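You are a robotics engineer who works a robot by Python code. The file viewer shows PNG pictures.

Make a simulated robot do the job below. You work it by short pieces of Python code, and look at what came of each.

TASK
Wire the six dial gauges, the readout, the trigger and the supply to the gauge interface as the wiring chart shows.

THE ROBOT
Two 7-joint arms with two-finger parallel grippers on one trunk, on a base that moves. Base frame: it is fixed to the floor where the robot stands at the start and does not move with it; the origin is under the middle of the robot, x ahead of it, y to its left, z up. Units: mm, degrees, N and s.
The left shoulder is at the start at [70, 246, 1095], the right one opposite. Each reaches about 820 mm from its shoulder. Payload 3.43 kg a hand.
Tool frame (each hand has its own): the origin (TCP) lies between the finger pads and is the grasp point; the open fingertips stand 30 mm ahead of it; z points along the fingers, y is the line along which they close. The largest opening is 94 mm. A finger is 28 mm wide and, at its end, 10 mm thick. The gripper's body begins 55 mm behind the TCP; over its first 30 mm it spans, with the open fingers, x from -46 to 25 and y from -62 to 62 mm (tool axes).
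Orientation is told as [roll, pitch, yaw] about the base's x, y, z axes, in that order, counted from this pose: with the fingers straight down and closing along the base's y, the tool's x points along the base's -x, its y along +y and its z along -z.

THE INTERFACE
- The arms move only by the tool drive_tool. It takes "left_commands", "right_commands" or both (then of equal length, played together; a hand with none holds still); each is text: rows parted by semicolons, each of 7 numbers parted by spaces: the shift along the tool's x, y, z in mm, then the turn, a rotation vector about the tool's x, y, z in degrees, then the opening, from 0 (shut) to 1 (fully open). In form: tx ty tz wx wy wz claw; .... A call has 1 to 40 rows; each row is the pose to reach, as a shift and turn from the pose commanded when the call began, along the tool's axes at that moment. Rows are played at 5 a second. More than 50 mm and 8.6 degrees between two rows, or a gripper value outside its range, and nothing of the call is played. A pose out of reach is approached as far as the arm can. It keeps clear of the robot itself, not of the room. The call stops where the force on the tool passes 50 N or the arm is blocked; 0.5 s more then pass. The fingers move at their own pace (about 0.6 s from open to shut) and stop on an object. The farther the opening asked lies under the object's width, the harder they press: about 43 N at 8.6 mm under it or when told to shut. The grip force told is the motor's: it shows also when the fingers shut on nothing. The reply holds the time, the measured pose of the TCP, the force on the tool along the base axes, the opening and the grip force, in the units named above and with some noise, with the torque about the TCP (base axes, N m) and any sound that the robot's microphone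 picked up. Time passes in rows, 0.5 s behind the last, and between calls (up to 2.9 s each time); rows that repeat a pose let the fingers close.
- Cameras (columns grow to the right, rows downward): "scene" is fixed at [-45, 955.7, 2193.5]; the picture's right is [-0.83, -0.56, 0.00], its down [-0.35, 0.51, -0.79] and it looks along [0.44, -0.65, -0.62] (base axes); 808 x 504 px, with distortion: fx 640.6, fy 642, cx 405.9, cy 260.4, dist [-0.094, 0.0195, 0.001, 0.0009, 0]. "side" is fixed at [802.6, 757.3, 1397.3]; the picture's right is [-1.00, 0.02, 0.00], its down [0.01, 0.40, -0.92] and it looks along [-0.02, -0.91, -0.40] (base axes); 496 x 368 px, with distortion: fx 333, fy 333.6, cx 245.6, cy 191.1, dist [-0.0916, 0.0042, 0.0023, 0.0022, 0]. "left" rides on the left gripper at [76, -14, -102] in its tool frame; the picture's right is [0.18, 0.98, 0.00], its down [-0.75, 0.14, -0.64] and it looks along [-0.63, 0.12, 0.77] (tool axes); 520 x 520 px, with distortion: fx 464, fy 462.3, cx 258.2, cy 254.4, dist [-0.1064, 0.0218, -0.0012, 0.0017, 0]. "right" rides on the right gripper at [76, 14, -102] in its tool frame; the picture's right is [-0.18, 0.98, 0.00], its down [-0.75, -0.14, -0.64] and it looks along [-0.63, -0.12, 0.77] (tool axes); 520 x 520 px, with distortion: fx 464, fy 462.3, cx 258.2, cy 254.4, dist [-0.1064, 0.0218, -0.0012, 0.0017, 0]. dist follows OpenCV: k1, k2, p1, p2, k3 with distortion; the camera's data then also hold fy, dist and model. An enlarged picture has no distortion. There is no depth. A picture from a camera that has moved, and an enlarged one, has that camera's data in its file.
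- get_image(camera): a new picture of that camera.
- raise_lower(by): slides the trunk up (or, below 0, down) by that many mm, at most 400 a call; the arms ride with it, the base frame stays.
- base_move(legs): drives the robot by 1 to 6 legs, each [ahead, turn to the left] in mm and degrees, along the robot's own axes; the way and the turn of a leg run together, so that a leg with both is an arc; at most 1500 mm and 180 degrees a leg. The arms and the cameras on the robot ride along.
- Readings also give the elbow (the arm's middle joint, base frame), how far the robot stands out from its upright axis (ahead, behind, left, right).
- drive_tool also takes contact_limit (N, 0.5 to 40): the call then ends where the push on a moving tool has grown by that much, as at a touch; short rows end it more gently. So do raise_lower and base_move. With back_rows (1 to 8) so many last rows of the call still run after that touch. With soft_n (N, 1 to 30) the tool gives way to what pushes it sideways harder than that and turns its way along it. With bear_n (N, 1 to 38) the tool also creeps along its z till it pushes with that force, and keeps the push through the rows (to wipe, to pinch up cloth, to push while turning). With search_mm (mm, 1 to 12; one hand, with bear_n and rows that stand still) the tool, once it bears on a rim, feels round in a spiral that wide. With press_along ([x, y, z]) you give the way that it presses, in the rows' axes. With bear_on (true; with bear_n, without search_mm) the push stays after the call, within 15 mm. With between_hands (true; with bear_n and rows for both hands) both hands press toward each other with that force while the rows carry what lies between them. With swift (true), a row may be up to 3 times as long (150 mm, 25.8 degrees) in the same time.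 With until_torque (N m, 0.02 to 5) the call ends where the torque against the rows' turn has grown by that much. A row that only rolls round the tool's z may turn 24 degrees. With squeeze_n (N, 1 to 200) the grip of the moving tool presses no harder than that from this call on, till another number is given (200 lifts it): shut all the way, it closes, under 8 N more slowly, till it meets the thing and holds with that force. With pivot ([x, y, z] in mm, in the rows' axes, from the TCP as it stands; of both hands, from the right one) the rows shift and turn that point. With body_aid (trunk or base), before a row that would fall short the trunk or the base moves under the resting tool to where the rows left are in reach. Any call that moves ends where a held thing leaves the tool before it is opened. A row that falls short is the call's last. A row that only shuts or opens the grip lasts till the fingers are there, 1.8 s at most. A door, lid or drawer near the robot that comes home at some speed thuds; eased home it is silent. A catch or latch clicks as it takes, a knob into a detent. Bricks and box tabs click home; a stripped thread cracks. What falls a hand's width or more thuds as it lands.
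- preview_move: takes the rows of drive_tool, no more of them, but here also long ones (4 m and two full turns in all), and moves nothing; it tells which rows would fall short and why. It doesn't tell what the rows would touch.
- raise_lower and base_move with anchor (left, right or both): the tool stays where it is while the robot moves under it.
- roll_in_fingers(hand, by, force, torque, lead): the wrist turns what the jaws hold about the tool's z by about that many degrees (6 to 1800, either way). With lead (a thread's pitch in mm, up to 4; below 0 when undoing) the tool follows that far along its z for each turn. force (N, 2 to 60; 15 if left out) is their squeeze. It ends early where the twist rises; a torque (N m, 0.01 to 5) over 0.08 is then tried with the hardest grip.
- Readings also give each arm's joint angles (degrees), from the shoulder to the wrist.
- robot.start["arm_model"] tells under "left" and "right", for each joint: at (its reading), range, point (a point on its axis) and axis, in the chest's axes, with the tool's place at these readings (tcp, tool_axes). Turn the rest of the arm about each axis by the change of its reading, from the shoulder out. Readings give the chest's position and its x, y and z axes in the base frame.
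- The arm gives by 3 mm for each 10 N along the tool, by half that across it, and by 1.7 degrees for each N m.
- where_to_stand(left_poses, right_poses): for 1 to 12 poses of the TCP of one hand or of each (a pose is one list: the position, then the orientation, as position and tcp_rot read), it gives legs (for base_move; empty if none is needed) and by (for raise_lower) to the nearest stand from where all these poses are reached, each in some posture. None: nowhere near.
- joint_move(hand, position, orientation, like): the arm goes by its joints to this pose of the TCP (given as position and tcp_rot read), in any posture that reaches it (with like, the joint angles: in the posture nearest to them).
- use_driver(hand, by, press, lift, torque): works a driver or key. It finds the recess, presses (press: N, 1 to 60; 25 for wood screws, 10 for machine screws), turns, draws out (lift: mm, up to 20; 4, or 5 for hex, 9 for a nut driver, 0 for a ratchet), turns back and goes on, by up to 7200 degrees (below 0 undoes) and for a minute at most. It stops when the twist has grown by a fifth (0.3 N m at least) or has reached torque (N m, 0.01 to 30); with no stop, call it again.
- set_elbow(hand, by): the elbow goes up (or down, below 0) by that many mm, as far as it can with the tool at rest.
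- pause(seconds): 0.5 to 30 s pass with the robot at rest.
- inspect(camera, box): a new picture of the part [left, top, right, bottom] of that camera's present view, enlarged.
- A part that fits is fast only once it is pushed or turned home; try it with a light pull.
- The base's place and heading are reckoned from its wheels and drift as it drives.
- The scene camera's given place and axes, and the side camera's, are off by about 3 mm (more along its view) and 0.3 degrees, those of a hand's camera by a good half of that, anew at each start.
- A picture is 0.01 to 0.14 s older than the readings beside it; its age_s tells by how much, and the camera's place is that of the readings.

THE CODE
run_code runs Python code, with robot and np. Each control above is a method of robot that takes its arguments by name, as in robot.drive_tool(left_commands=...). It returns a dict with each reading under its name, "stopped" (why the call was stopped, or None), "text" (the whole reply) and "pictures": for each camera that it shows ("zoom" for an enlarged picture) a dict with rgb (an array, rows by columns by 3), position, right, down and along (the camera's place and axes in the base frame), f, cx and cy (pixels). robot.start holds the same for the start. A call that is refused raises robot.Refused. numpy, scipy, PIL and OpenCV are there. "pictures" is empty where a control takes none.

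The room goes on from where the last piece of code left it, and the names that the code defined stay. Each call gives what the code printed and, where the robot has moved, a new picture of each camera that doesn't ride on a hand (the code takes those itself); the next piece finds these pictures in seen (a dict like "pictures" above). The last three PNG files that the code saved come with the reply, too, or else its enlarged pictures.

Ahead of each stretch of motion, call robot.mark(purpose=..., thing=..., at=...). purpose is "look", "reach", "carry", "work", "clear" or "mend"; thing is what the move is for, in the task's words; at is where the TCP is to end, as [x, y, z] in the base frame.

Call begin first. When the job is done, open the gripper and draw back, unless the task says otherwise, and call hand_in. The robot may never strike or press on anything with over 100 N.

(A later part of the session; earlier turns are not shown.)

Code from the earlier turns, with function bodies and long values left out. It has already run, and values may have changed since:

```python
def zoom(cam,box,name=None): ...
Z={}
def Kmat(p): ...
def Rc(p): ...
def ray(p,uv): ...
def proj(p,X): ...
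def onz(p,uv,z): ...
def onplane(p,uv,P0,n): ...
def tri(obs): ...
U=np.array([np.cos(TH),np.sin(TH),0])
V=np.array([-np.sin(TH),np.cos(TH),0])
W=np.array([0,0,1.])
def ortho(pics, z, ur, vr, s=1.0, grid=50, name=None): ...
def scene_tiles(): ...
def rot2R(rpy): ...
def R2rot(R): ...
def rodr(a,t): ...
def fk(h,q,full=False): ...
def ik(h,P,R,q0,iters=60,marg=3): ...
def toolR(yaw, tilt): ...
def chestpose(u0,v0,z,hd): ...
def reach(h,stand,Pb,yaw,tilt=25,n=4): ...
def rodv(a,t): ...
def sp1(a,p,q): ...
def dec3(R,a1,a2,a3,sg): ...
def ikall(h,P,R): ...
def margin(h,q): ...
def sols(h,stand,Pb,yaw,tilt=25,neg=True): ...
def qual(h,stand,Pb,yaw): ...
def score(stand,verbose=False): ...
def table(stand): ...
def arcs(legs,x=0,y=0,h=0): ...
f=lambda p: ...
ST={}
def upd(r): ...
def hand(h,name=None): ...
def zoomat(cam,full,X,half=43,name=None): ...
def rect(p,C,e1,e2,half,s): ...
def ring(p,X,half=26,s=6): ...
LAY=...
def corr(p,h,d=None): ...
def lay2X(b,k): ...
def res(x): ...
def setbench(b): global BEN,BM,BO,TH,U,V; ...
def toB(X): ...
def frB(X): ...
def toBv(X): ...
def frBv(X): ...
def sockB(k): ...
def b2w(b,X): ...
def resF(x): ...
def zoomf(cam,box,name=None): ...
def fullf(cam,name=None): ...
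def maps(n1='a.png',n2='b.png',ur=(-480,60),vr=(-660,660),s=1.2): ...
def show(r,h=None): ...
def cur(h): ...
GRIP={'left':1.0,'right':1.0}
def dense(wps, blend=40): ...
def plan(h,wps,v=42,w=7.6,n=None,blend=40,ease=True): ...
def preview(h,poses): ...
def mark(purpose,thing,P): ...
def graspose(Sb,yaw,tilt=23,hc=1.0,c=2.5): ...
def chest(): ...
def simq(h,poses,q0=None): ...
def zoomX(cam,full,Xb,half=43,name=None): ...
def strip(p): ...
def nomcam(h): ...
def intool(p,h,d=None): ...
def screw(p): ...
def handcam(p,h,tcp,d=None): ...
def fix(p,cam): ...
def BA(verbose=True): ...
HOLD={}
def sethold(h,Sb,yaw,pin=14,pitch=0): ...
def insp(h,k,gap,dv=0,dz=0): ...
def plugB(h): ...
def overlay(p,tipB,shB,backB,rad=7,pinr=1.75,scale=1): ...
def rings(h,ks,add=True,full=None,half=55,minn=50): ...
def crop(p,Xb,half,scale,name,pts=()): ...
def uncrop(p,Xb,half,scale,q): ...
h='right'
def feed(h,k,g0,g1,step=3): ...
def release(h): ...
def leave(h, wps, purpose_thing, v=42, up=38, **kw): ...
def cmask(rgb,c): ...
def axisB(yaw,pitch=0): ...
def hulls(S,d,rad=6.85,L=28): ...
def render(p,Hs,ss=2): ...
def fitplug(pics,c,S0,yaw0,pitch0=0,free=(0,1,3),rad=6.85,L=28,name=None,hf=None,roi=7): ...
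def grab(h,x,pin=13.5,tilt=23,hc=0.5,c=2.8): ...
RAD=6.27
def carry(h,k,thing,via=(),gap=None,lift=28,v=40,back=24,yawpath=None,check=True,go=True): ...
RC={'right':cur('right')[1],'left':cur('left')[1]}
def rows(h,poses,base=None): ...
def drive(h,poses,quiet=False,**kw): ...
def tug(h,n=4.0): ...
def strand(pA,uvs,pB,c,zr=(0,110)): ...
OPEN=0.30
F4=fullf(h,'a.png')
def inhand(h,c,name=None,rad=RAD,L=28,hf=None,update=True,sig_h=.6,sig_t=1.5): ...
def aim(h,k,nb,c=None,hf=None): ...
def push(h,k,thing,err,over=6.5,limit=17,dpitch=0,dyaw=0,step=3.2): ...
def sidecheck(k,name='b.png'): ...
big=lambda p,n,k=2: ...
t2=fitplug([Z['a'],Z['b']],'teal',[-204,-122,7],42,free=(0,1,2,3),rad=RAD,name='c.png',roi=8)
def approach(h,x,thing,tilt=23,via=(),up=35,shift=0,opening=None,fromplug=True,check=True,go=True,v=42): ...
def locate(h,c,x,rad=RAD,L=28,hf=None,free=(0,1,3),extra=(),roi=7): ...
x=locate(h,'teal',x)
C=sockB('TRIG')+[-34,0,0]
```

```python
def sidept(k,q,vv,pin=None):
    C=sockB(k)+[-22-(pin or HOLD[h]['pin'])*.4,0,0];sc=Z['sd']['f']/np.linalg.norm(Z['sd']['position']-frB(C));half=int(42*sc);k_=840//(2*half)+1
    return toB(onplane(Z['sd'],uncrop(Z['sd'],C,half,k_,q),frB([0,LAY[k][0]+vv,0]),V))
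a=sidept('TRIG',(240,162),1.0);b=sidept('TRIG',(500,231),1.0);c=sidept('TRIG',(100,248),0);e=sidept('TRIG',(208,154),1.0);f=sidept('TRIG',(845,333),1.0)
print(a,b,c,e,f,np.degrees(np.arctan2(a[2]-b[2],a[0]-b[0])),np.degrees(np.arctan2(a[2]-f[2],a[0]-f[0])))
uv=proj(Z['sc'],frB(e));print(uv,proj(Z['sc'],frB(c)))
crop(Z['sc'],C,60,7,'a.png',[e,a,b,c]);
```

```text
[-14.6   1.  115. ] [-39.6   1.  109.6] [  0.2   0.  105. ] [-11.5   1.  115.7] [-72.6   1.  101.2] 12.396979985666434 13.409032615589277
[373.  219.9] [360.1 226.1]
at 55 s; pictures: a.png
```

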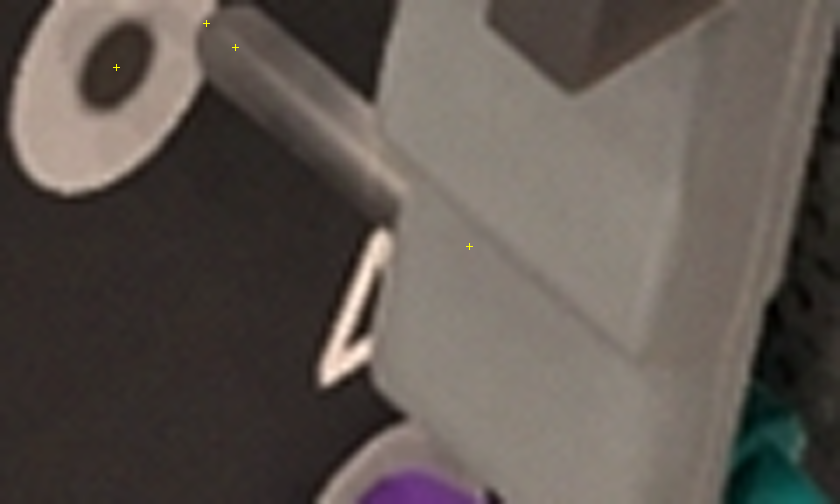

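```python
tip=np.array([-12.0,0,114.3]);S=tip-axisB(0,12.7)*29.5
sethold(h,S,0,29.5,12.7)
PI,RI=insp(h,'TRIG',38.5,-1.0,-1.3)
ps=plan(h,[(PI,RI,0)],v=12,w=5);print(len(ps),preview(h,ps))
r=drive(h,ps);print(toB(PI))
err=aim(h,'TRIG',['POWER','5','6','2'],'teal')
```

```text
in hand: shoulder [-17.3  -0.   30.6] axis tilt 1.8 yaw off -0.2
5 every row is in reach
t=56.3 stop=None
 right: B[-56.   -1.1 132.2] rpyB[-0.  -2.1  0.3] F_B[0.3 0.2 0.3] w=11.5 g=43.3 q=[118   0  35  64 -15 -73  56] el[-328 -167  451]
  >> right joints allow a turn about the tool's z of: [130.0, -250.0]
[-56.8  -1.  133.7]
 ring POWER [0.0, 0.34, -0.3] R 10.56 n 90 sd 0.05 ok
 ring 5 [-0.0, 0.24, -0.36] R 10.58 n 90 sd 0.05 ok
 ring 6 [-0.0, 0.3, -0.25] R 10.58 n 90 sd 0.04 ok
 ring 2 [-0.0, 0.26, -0.65] R 10.59 n 90 sd 0.04 ok
inhand: fwd -0.2 up 0.1 pitch-up 0.1 y 0.13 cost 36
tip - hole by hand camera [-8.1 -1.2 -2.2]
px per mm 10.4
at 56 s; pictures: scene, side, a.png, b.png
```

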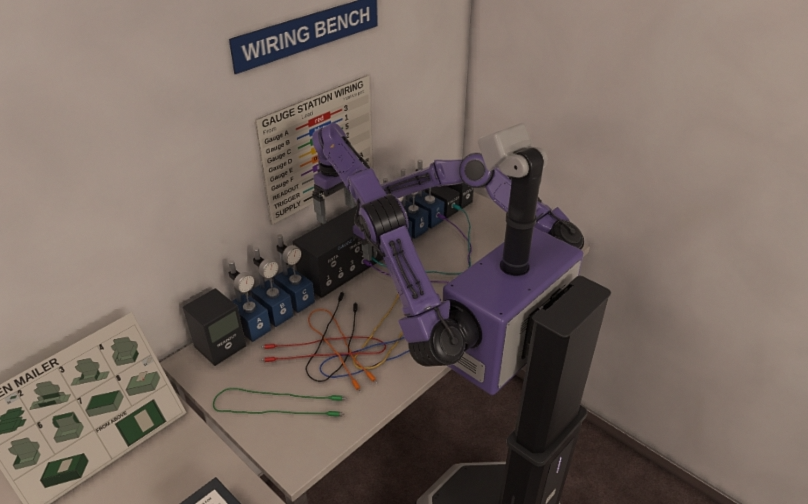

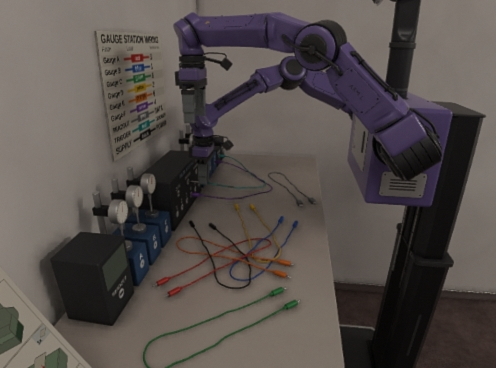

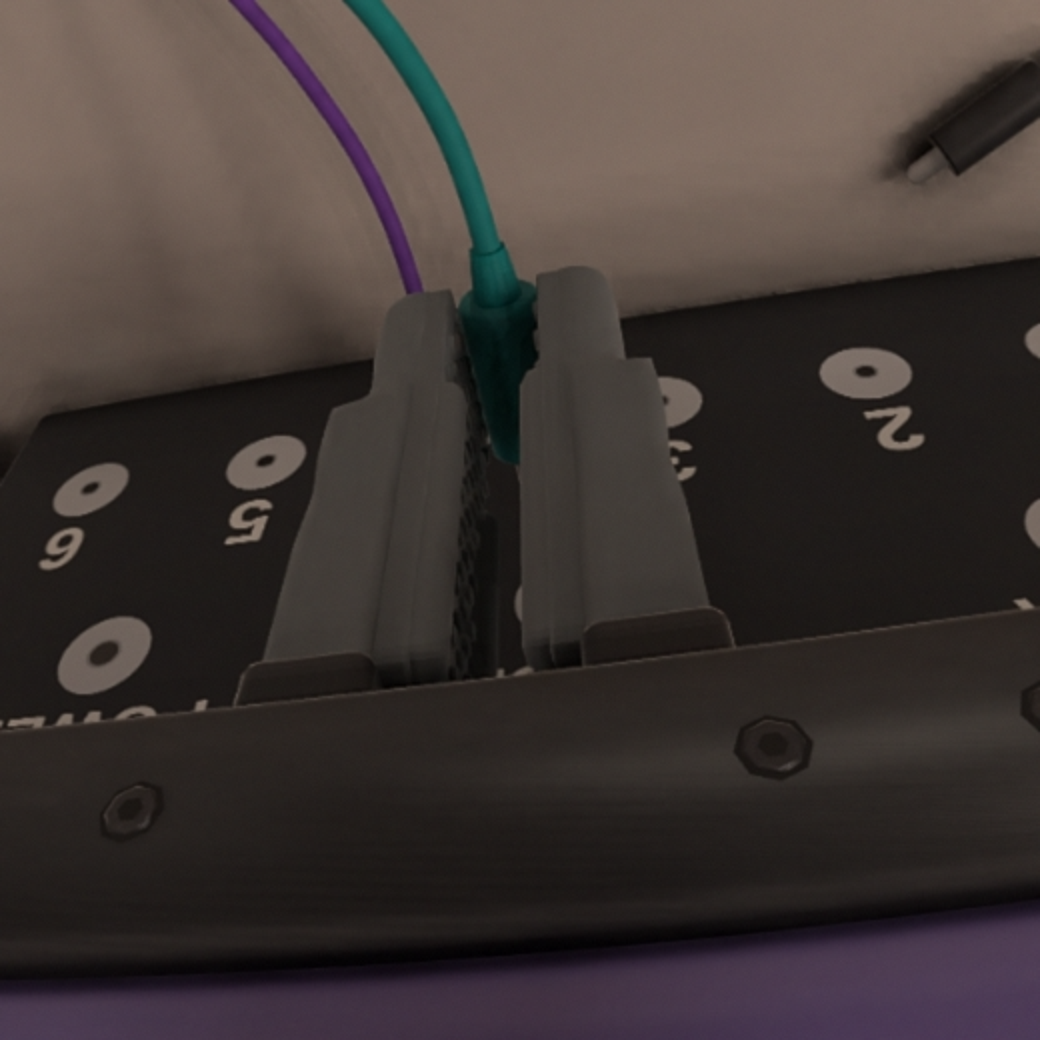

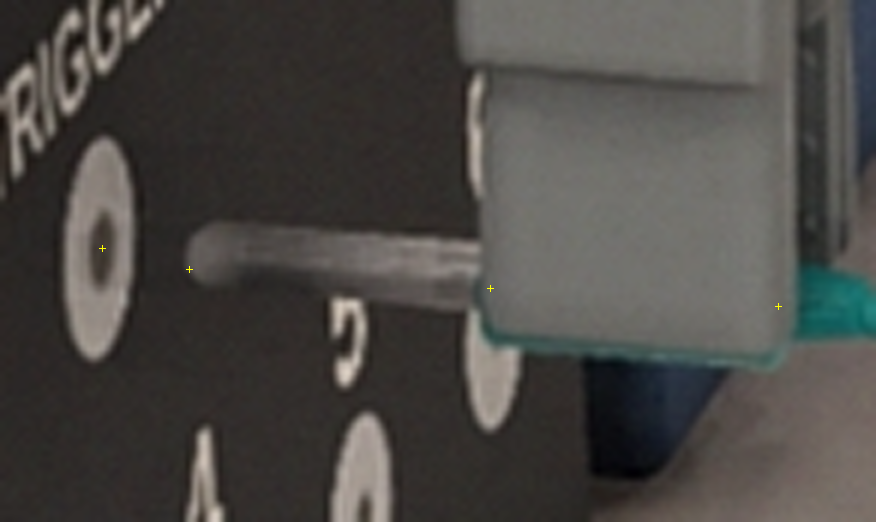

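```python
r=push(h,'TRIG','teal lead into port TRIGGER',[-8.2,-1.1,-0.45],step=4)
sidecheck('TRIG')
```

```text
t=59.3 stop=None
 right: B[-16.7  -0.8 134. ] rpyB[-0.4 -1.2  0.1] F_B[-13.5  -1.7   2. ] w=11.5 g=43.6 q=[108  -5  36  42 -10 -86  53] el[-314 -139  400]
  >> right joints allow a turn about the tool's z of: [130.0, -240.0]
  >> heard: snap
moved [39.3  0.4  1.8] wanted [37.7  1.1  0.5] plug [  1.3  -1.  103.8]
at 59 s; pictures: scene, side, b.png
```

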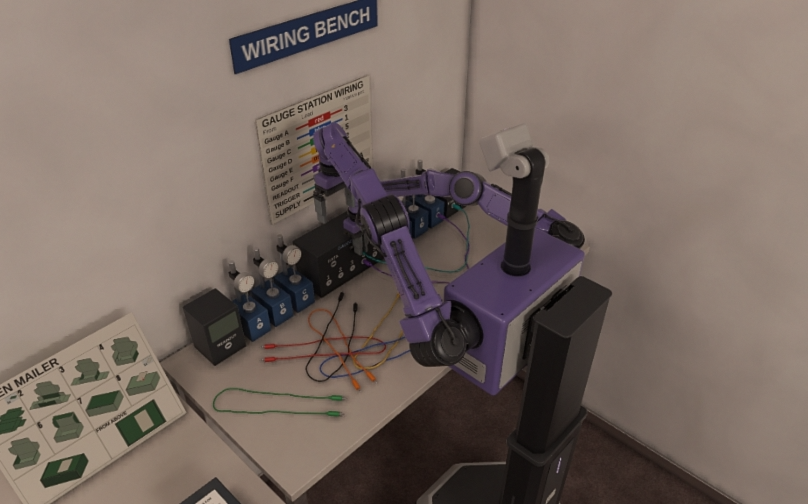

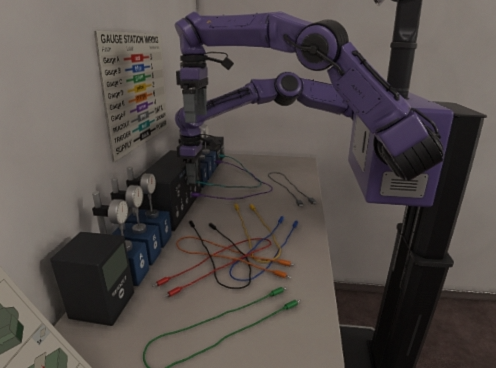

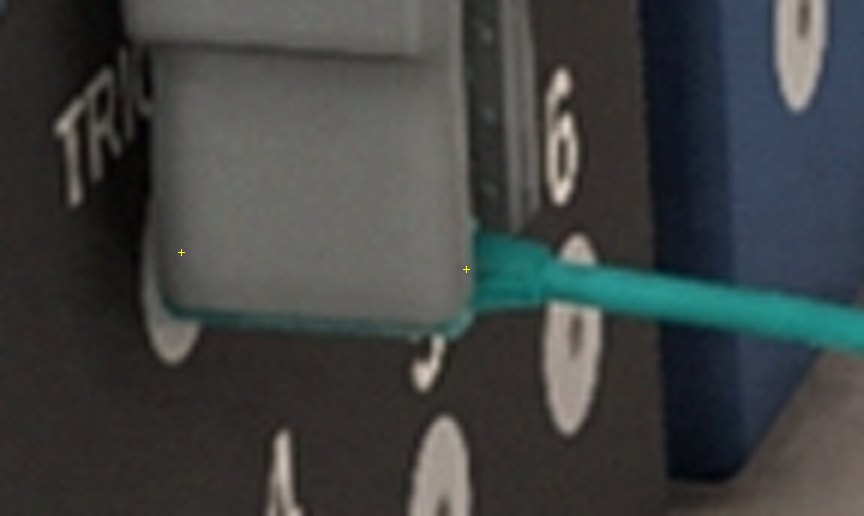

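```python
r=tug(h,5)
SD=fullf('side');SC=fullf('scene')
Z['a']=zoomX('side',SD,[-190,-40,7],41)
pY=handcam(strip(F4)|{'rgb':F4['rgb']},'right',F4['tcp'])
y1=fitplug([Z['a']],'yellow',[-157,-45,6.3],-72,rad=RAD,name='a.png')
y2=fitplug([Z['a']],'yellow',[-212,-47,6.3],-68,rad=RAD,name='b.png')
ps=approach(h,y2,'',via=[(-150,15,165,-35,14)],go=False)
```

```text
t=60.5 stop=None
 right: B[-16.5   0.1 133.4] rpyB[-0.1 -2.   0.1] F_B[6.5 1.7 0.9] w=11.5 g=43.1 q=[111  -4  35  47 -11 -81  53] el[-314 -146  414]
  >> right joints allow a turn about the tool's z of: [130.0, -240.0]
pull moved [ 0.2  0.8 -0.6]
fit yellow shoulder [-158.61, -40.4, 6.3] yaw -70.3 pitch 0.0 cost 4.3
fit yellow shoulder [-212.82, -45.9, 6.3] yaw -63.3 pitch 0.0 cost 3.0
14 every row is in reach
sim: unreachable [] maxstep 11 minmargin 1 qend [142. -22.  27. 109. -28. -44. 143.] elbow [-407.  -61.  526.]
at 61 s; pictures: scene, side, a.png, b.png
```

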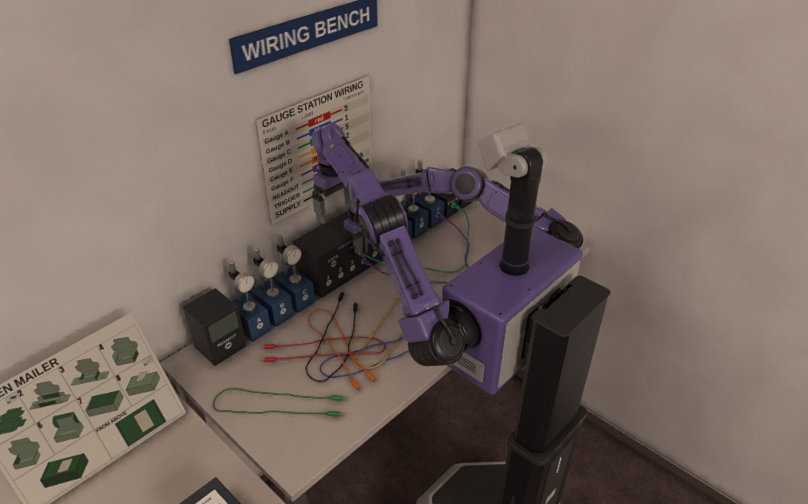

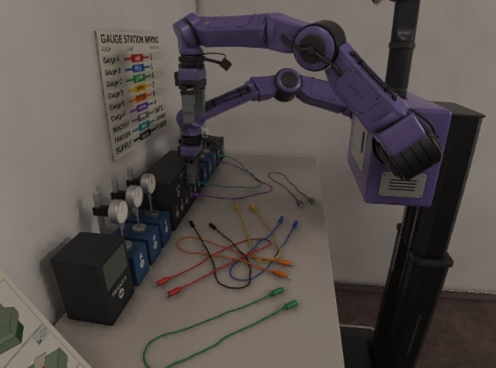

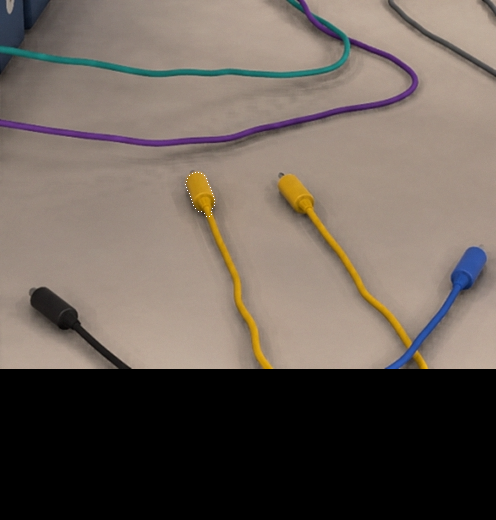

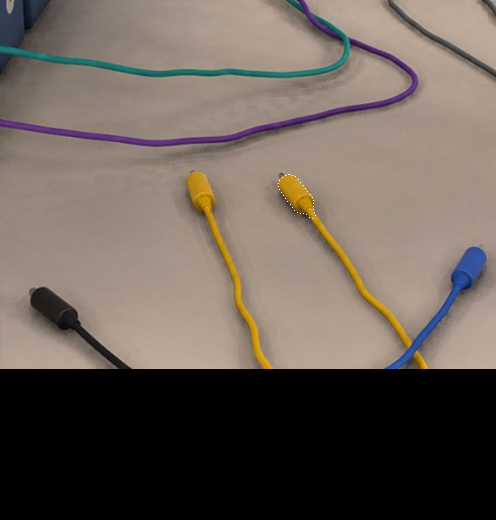

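```python
r=approach(h,y1,'yellow lead, plug for port 2',via=[(-110,20,160,-38,15)])
x=locate(h,'yellow',y1)
sidecheck('TRIG','c.png')
```

```text
15 every row is in reach
sim: unreachable [] maxstep 11 minmargin 3 qend [133. -20.  23.  94. -23. -55. 144.] elbow [-375.  -71.  496.]
t=64.6 stop=None
 right: B[-172.7  -14.6   69.5] rpyB[  0.2 -23.3 -70.4] F_B[ 0.6 -0.6 -0.8] w=28.6 g=0.1 q=[128 -12  30  94 -35 -63 155] el[-355 -112  489]
  >> right joints allow a turn about the tool's z of: [20.0, -360.0]
target [-167.8  -14.9   69.1]
fit yellow shoulder [-159.45, -38.73, 6.3] yaw -70.0 pitch 0.0 cost 4.6
at 65 s; pictures: scene, side, a.png, b.png, c.png
```

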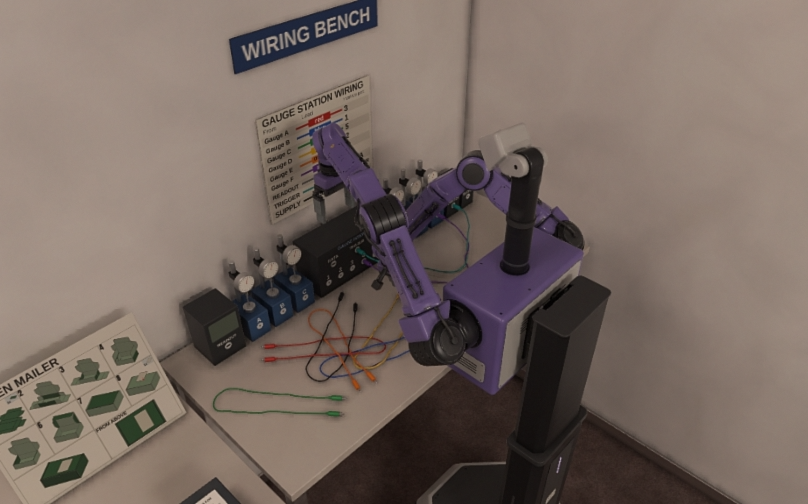

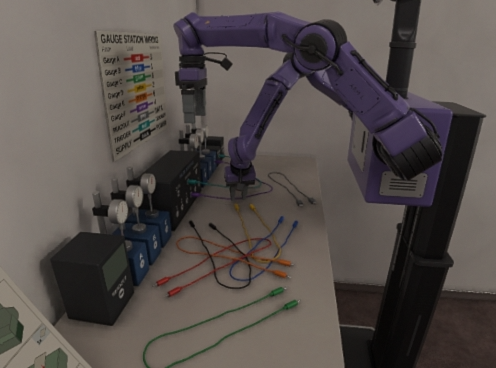

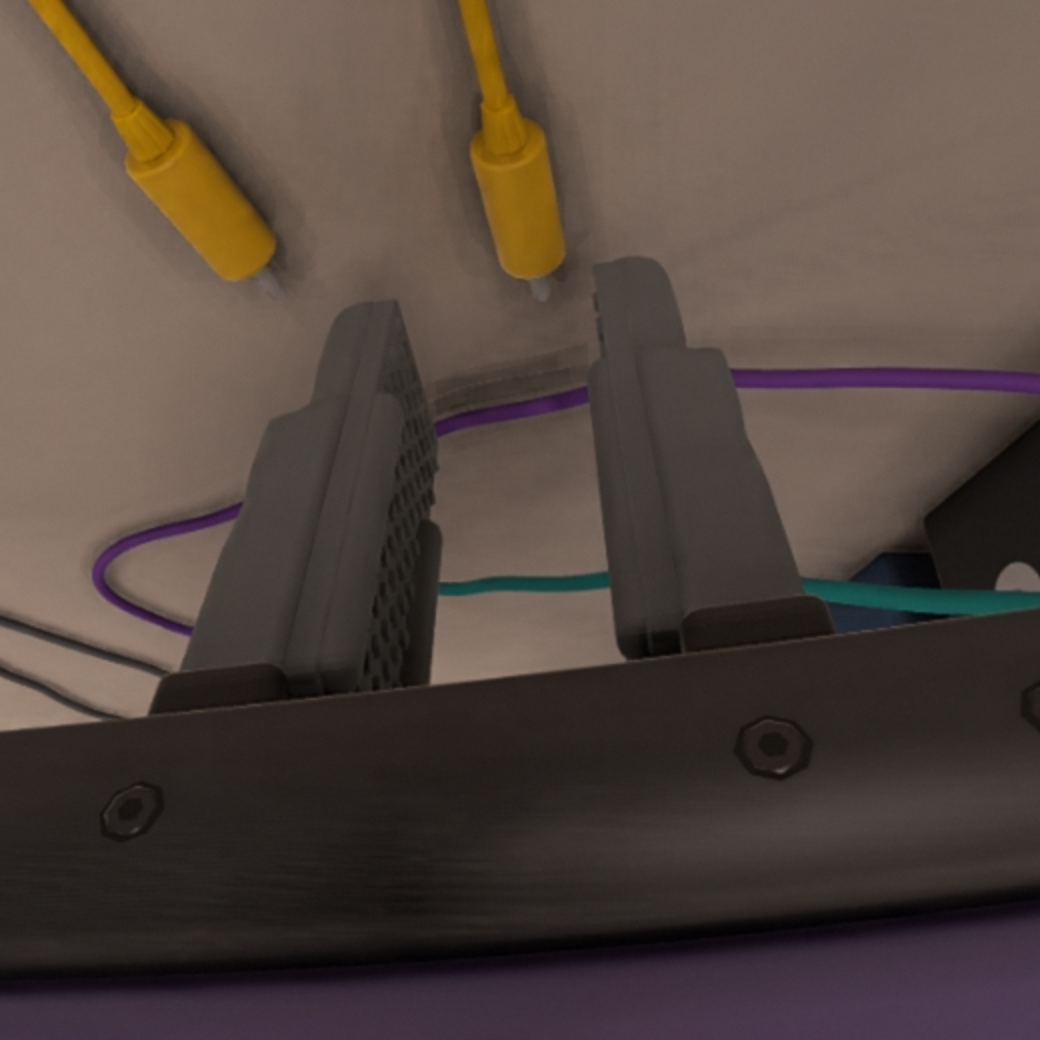

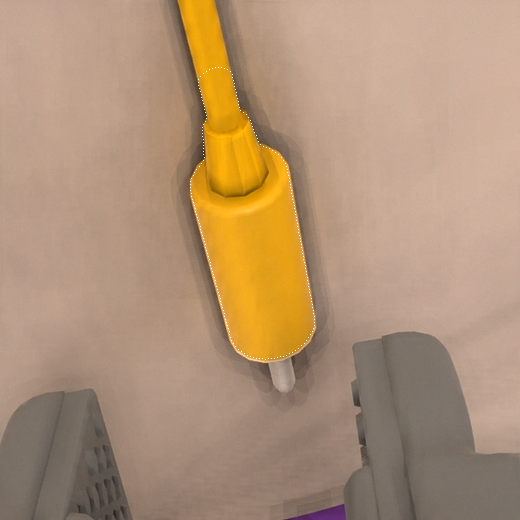

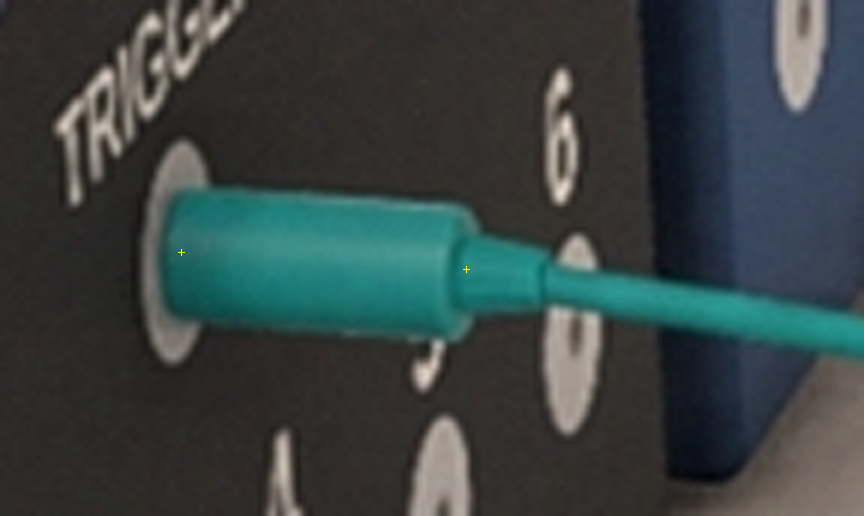

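```python
def leave(h,wps,purpose_thing,v=42,up=38,**kw):
    P,R=cur(h);R=RC[h];GRIP[h]=OPEN;F=np.array(ST[h+'_contact_force']);off=F*.5 if np.linalg.norm(F)>1.5 else 0*F
    first=(P-R[:,2]*up-U*4,R,OPEN,16)
    return [(p+off,r,g) for p,r,g in [(P,R,OPEN)]*2+plan(h,[first]+wps,v=v,**kw)]
r=grab(h,x,hc=0.5)
inhand(h,'yellow','c.png')
r=carry(h,'2','yellow lead, plug for port 2',via=[(-150,62,72,-25)])
err=aim(h,'2',['3','1','DATA'],'yellow')
```

```text
t=66.3 stop=None
 right: B[-168.3  -13.7   34. ] rpyB[ -0.3 -22.9 -69.7] F_B[ 0.3  0.6 -0.1] w=11.5 g=43.5 q=[123 -13  28  90 -38 -60 155] el[-344 -102  461]
  >> right joints allow a turn about the tool's z of: [20.0, -360.0]
target [-168.8  -13.    33.6]
in hand: shoulder [-13.7  -0.2  35.8] axis tilt 22.9 yaw off -0.1
inhand: fwd 0.9 up 0.4 pitch-up 0.2 y -0.10 cost 36
 s [-14.7   0.   35.8] tilt 22.7
12 every row is in reach
sim: unreachable [] maxstep 12 minmargin 12 qend [109.  -3.  45.  71. -62. -55.  84.] elbow [-315. -149.  410.]
t=69.4 stop=None
 right: B[-50.1  74.3  72.4] rpyB[  0.1 -22.7   0.1] F_B[-0.1 -0.   0.4] w=11.5 g=43.2 q=[110  -3  44  71 -61 -54  84] el[-316 -148  412]
  >> right joints allow a turn about the tool's z of: [100.0, -260.0]
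target [-50.9  75.   72.4] plug (array([-9.3, 74.5, 45. ]), array([-22.8,  74.4,  45. ]), array([-50.8,  74.4,  45. ]))
 ring 3 [-0.0, -0.39, 1.42] R 10.54 n 46 sd 0.04 BAD
 ring 1 [0.0, -0.82, 1.32] R 10.54 n 90 sd 0.05 ok
 ring DATA [-0.0, 11.49, -8.64] R 10.44 n 59 sd 1.22 BAD
inhand: fwd 0.5 up 0.4 pitch-up 0.2 y 0.14 cost 40
tip - hole by hand camera [-9.3  0.3 -1.4]
px per mm 10.8
at 70 s; pictures: scene, side, c.png, a.png, b.png
```

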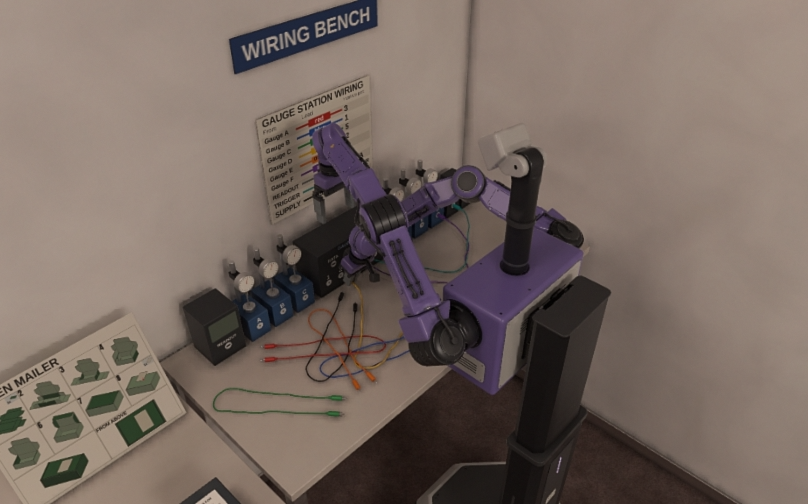

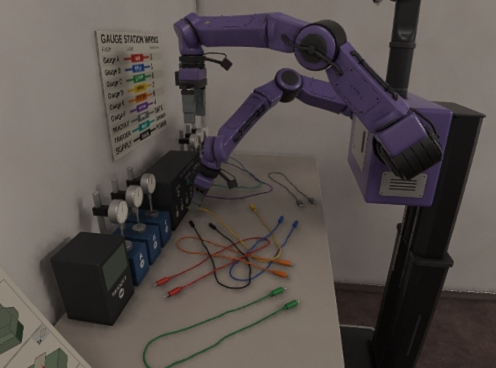

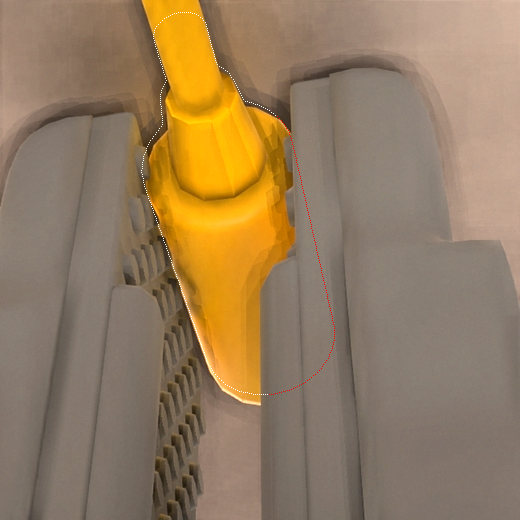

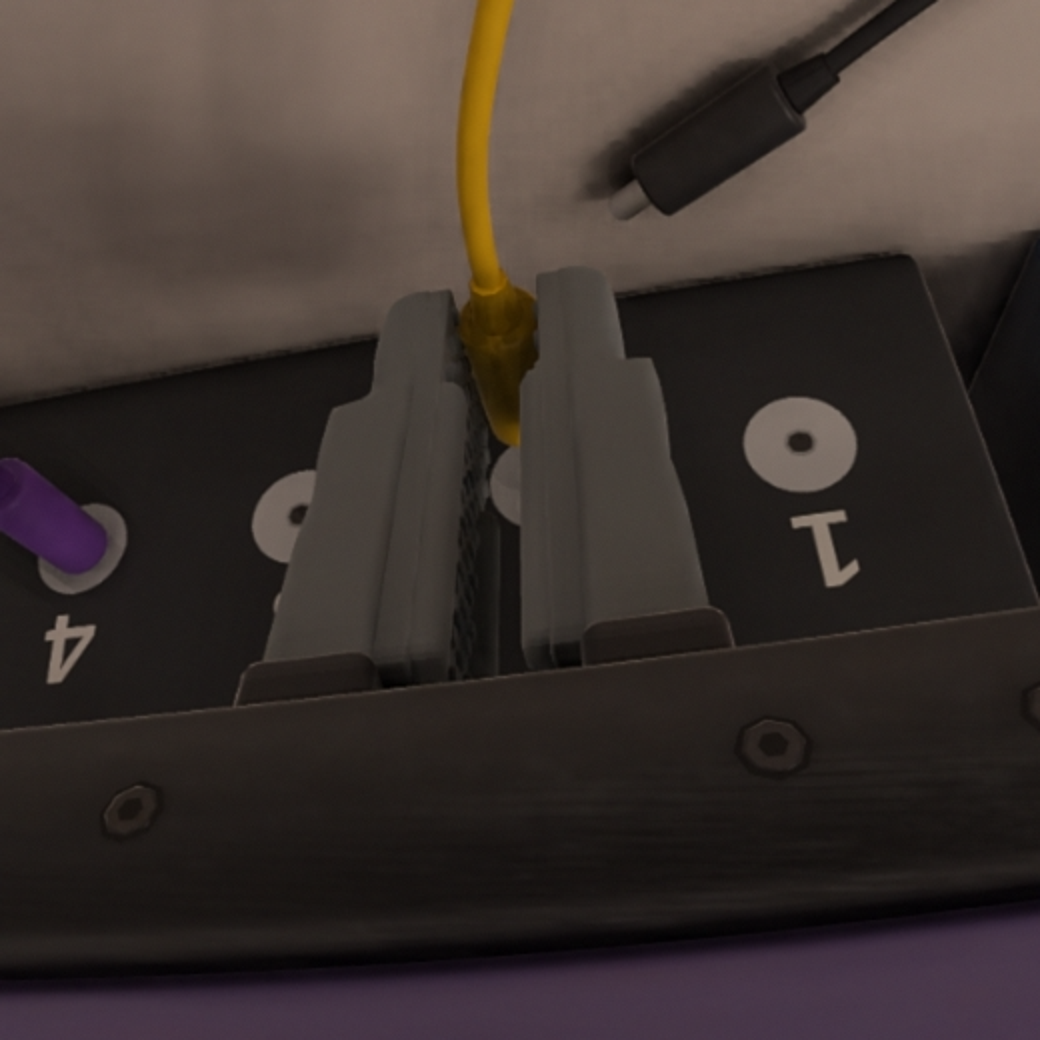

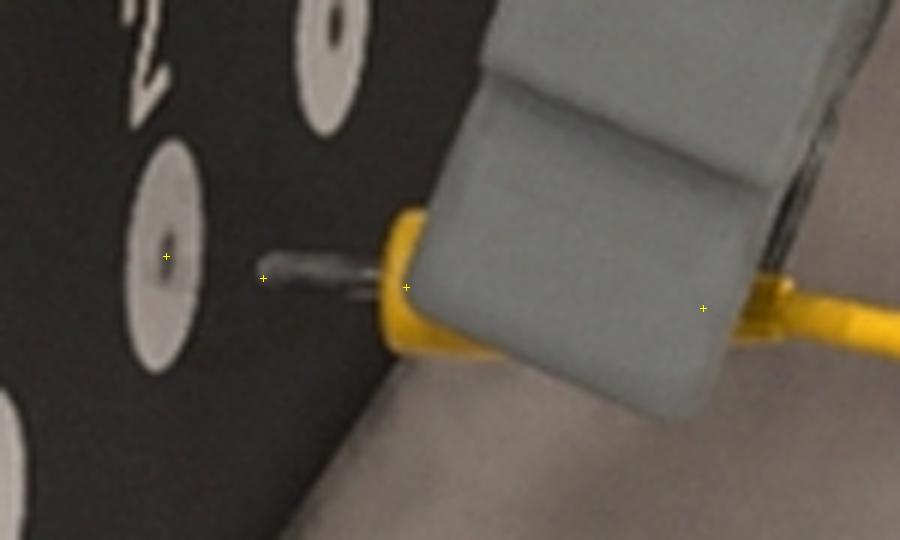

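```python
def seat(h,k,thing,err,n=5,**kw):
    r=push(h,k,thing,err,**kw)
    if 'snap' in r['text'] or 'click' in r['text']: r=tug(h,n)
    else: print('NO SNAP')
    sidecheck(k);return r
r=seat(h,'2','yellow lead into port 2',[-9.0,0.1,-0.8])
Z['a']=zoomX('side',fullf('side'),[-190,-40,7],41)
y2=fitplug([Z['a']],'yellow',y2[:3],y2[3],rad=RAD,name='a.png')
```

```text
t=72.3 stop=None
 right: B[-28.8  75.2  72.5] rpyB[ -0.1 -21.9  -0.1] F_B[-13.9  -2.5   0.7] w=11.5 g=43.0 q=[105  -4  46  62 -57 -57  78] el[-311 -140  386]
  >> right joints allow a turn about the tool's z of: [110.0, -250.0]
  >> heard: snap
moved [21.3  0.8  0.1] wanted [22.5 -0.1  0.8] plug [-1.9 75.1 44.7]
t=73.1 stop=None
 right: B[-29.3  75.   72. ] rpyB[  0.2 -22.9  -0.1] F_B[ 3.3  2.6 -0.1] w=11.5 g=43.3 q=[107  -4  45  64 -59 -55  79] el[-312 -142  398]
  >> right joints allow a turn about the tool's z of: [110.0, -250.0]
pull moved [-0.5 -0.2 -0.5]
fit yellow shoulder [-213.22, -46.31, 6.3] yaw -63.3 pitch 0.0 cost 3.0
at 73 s; pictures: scene, side, b.png, a.png
```

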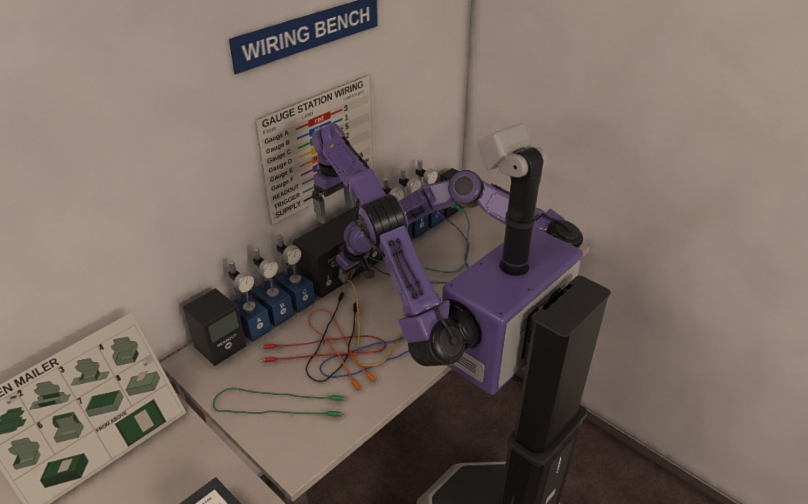

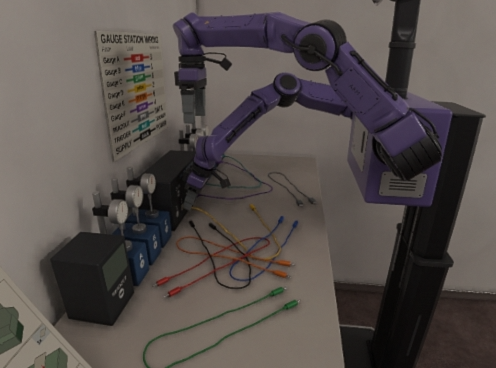

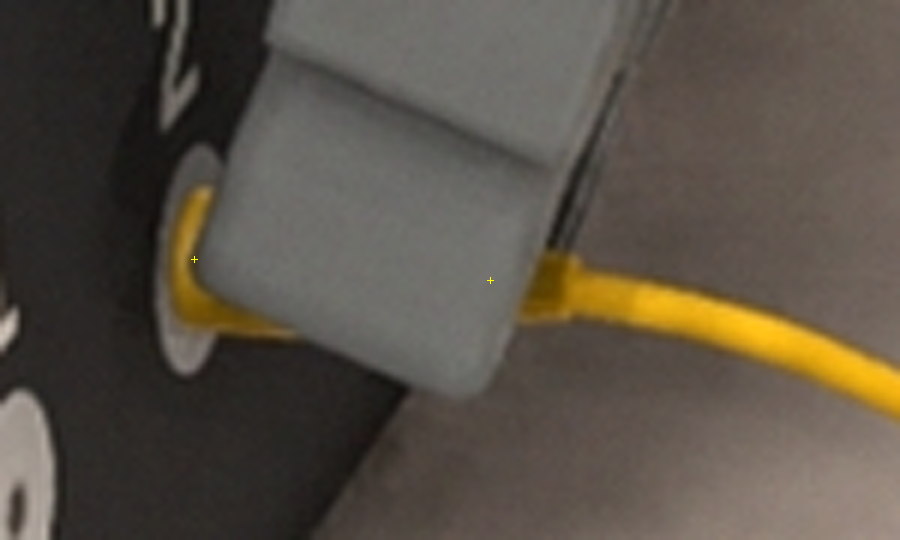

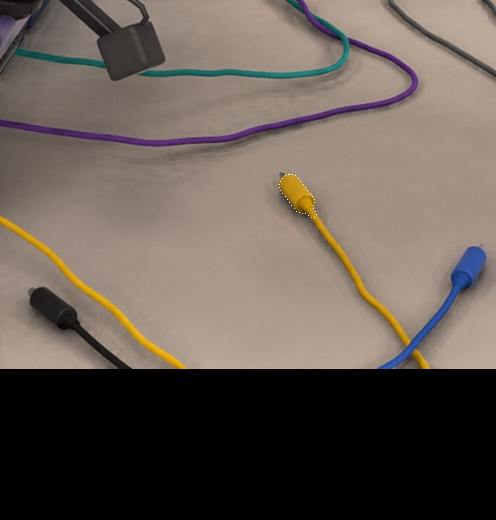

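```python
r=approach(h,y2,'yellow lead, plug for gauge D',via=[(-150,55,108,-28)])
x=locate(h,'yellow',y2)
sidecheck('2','c.png')
```

```text
13 every row is in reach
sim: unreachable [] maxstep 13 minmargin 12 qend [133.  -7.  34. 108. -46. -59. 160.] elbow [-367. -127.  510.]
t=76.2 stop=None
 right: B[-225.2  -20.2   69.9] rpyB[ -0.1 -23.1 -63.1] F_B[ 0.3 -0.4 -0.3] w=28.1 g=0.1 q=[135 -11  32 108 -42 -55 156] el[-380 -109  516]
  >> right joints allow a turn about the tool's z of: [20.0, -360.0]
target [-225.4  -22.1   69.1]
fit yellow shoulder [-212.68, -44.19, 6.3] yaw -62.4 pitch 0.0 cost 6.1
at 76 s; pictures: scene, side, a.png, b.png, c.png
```

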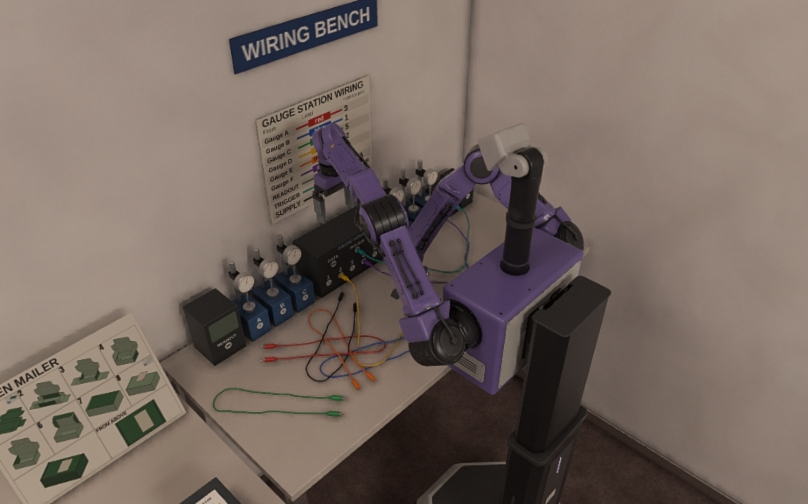

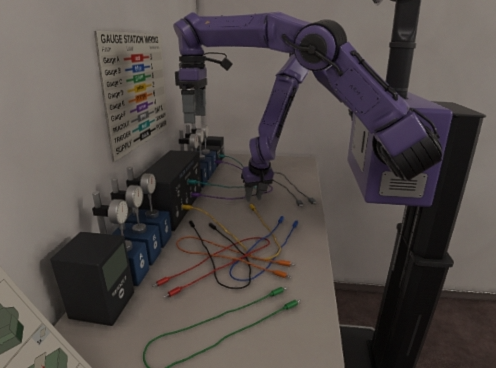

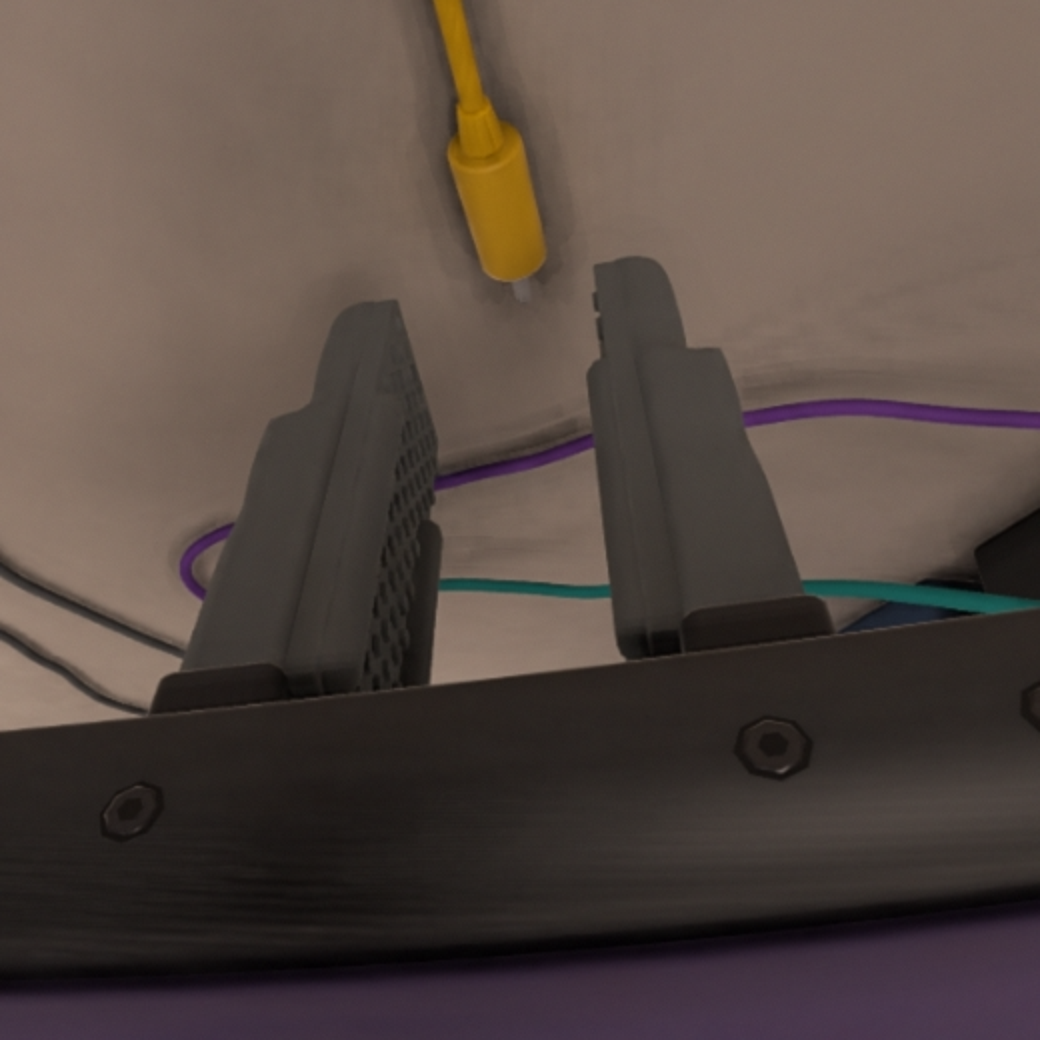

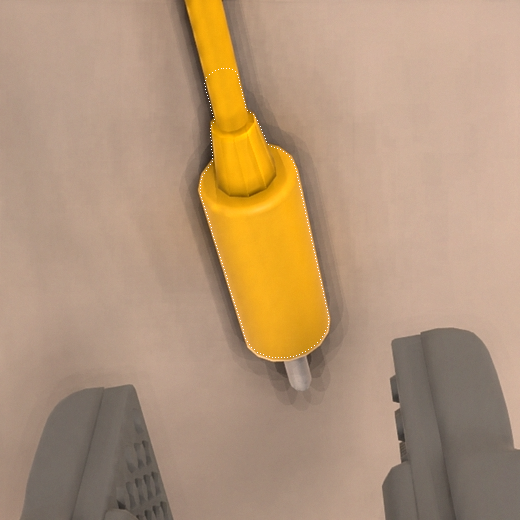

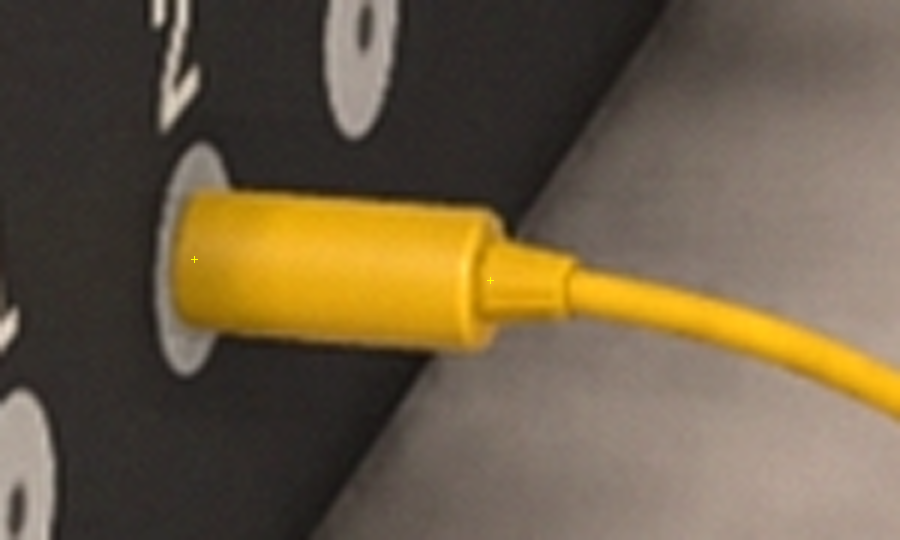

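```python
r=grab(h,x,hc=0.3)
inhand(h,'yellow')
r=carry(h,'D','yellow lead, plug for gauge D',via=[(-195,-110,105,-45),(-150,-210,90,-15)],v=30)
err=aim(h,'D',['6','E','5'],'yellow')
T,T2=maps(None,'c.png')
```

```text
t=77.9 stop=None
 right: B[-225.5  -21.4   33.1] rpyB[  0.1 -23.1 -62.7] F_B[-0.2 -0.5 -0.5] w=11.0 g=42.5 q=[130 -14  29 106 -47 -50 158] el[-365  -97  492]
  >> right joints allow a turn about the tool's z of: [10.0, -360.0]
target [-225.4  -19.9   33.4]
in hand: shoulder [-13.5   0.9  34.9] axis tilt 23.1 yaw off 0.3
inhand: fwd 0.2 up 0.4 pitch-up 0.2 y 0.07 cost 46
 s [-13.8   0.   34.6] tilt 22.9
14 every row is in reach
sim: unreachable [] maxstep 11 minmargin 12 qend [122.  35.  27.  92. -69. -39.  56.] elbow [-370. -336.  443.]
t=81.3 stop=None
 right: B[ -49.9 -220.2   72.5] rpyB[ -0.2 -22.6  -0.2] F_B[ 0.4  0.7 -0.1] w=10.9 g=42.7 q=[123  34  26  91 -68 -38  56] el[-369 -333  446]
  >> right joints allow a turn about the tool's z of: [210.0, -230.0]
target [ -49.7 -220.    71.5] plug (array([ -10.3, -220.5,   45.8]), array([ -23.8, -220.4,   45.9]), array([ -51.8, -220.2,   46. ]))
 ring E [0.0, -1.02, -0.82] R 10.63 n 90 sd 0.04 ok
inhand: fwd 0.3 up 0.0 pitch-up 0.0 y 0.22 cost 42
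tip - hole by hand camera [-10.3   0.6   1.6]
px per mm 10.2
at 83 s; pictures: scene, side, a.png, b.png, c.png
```

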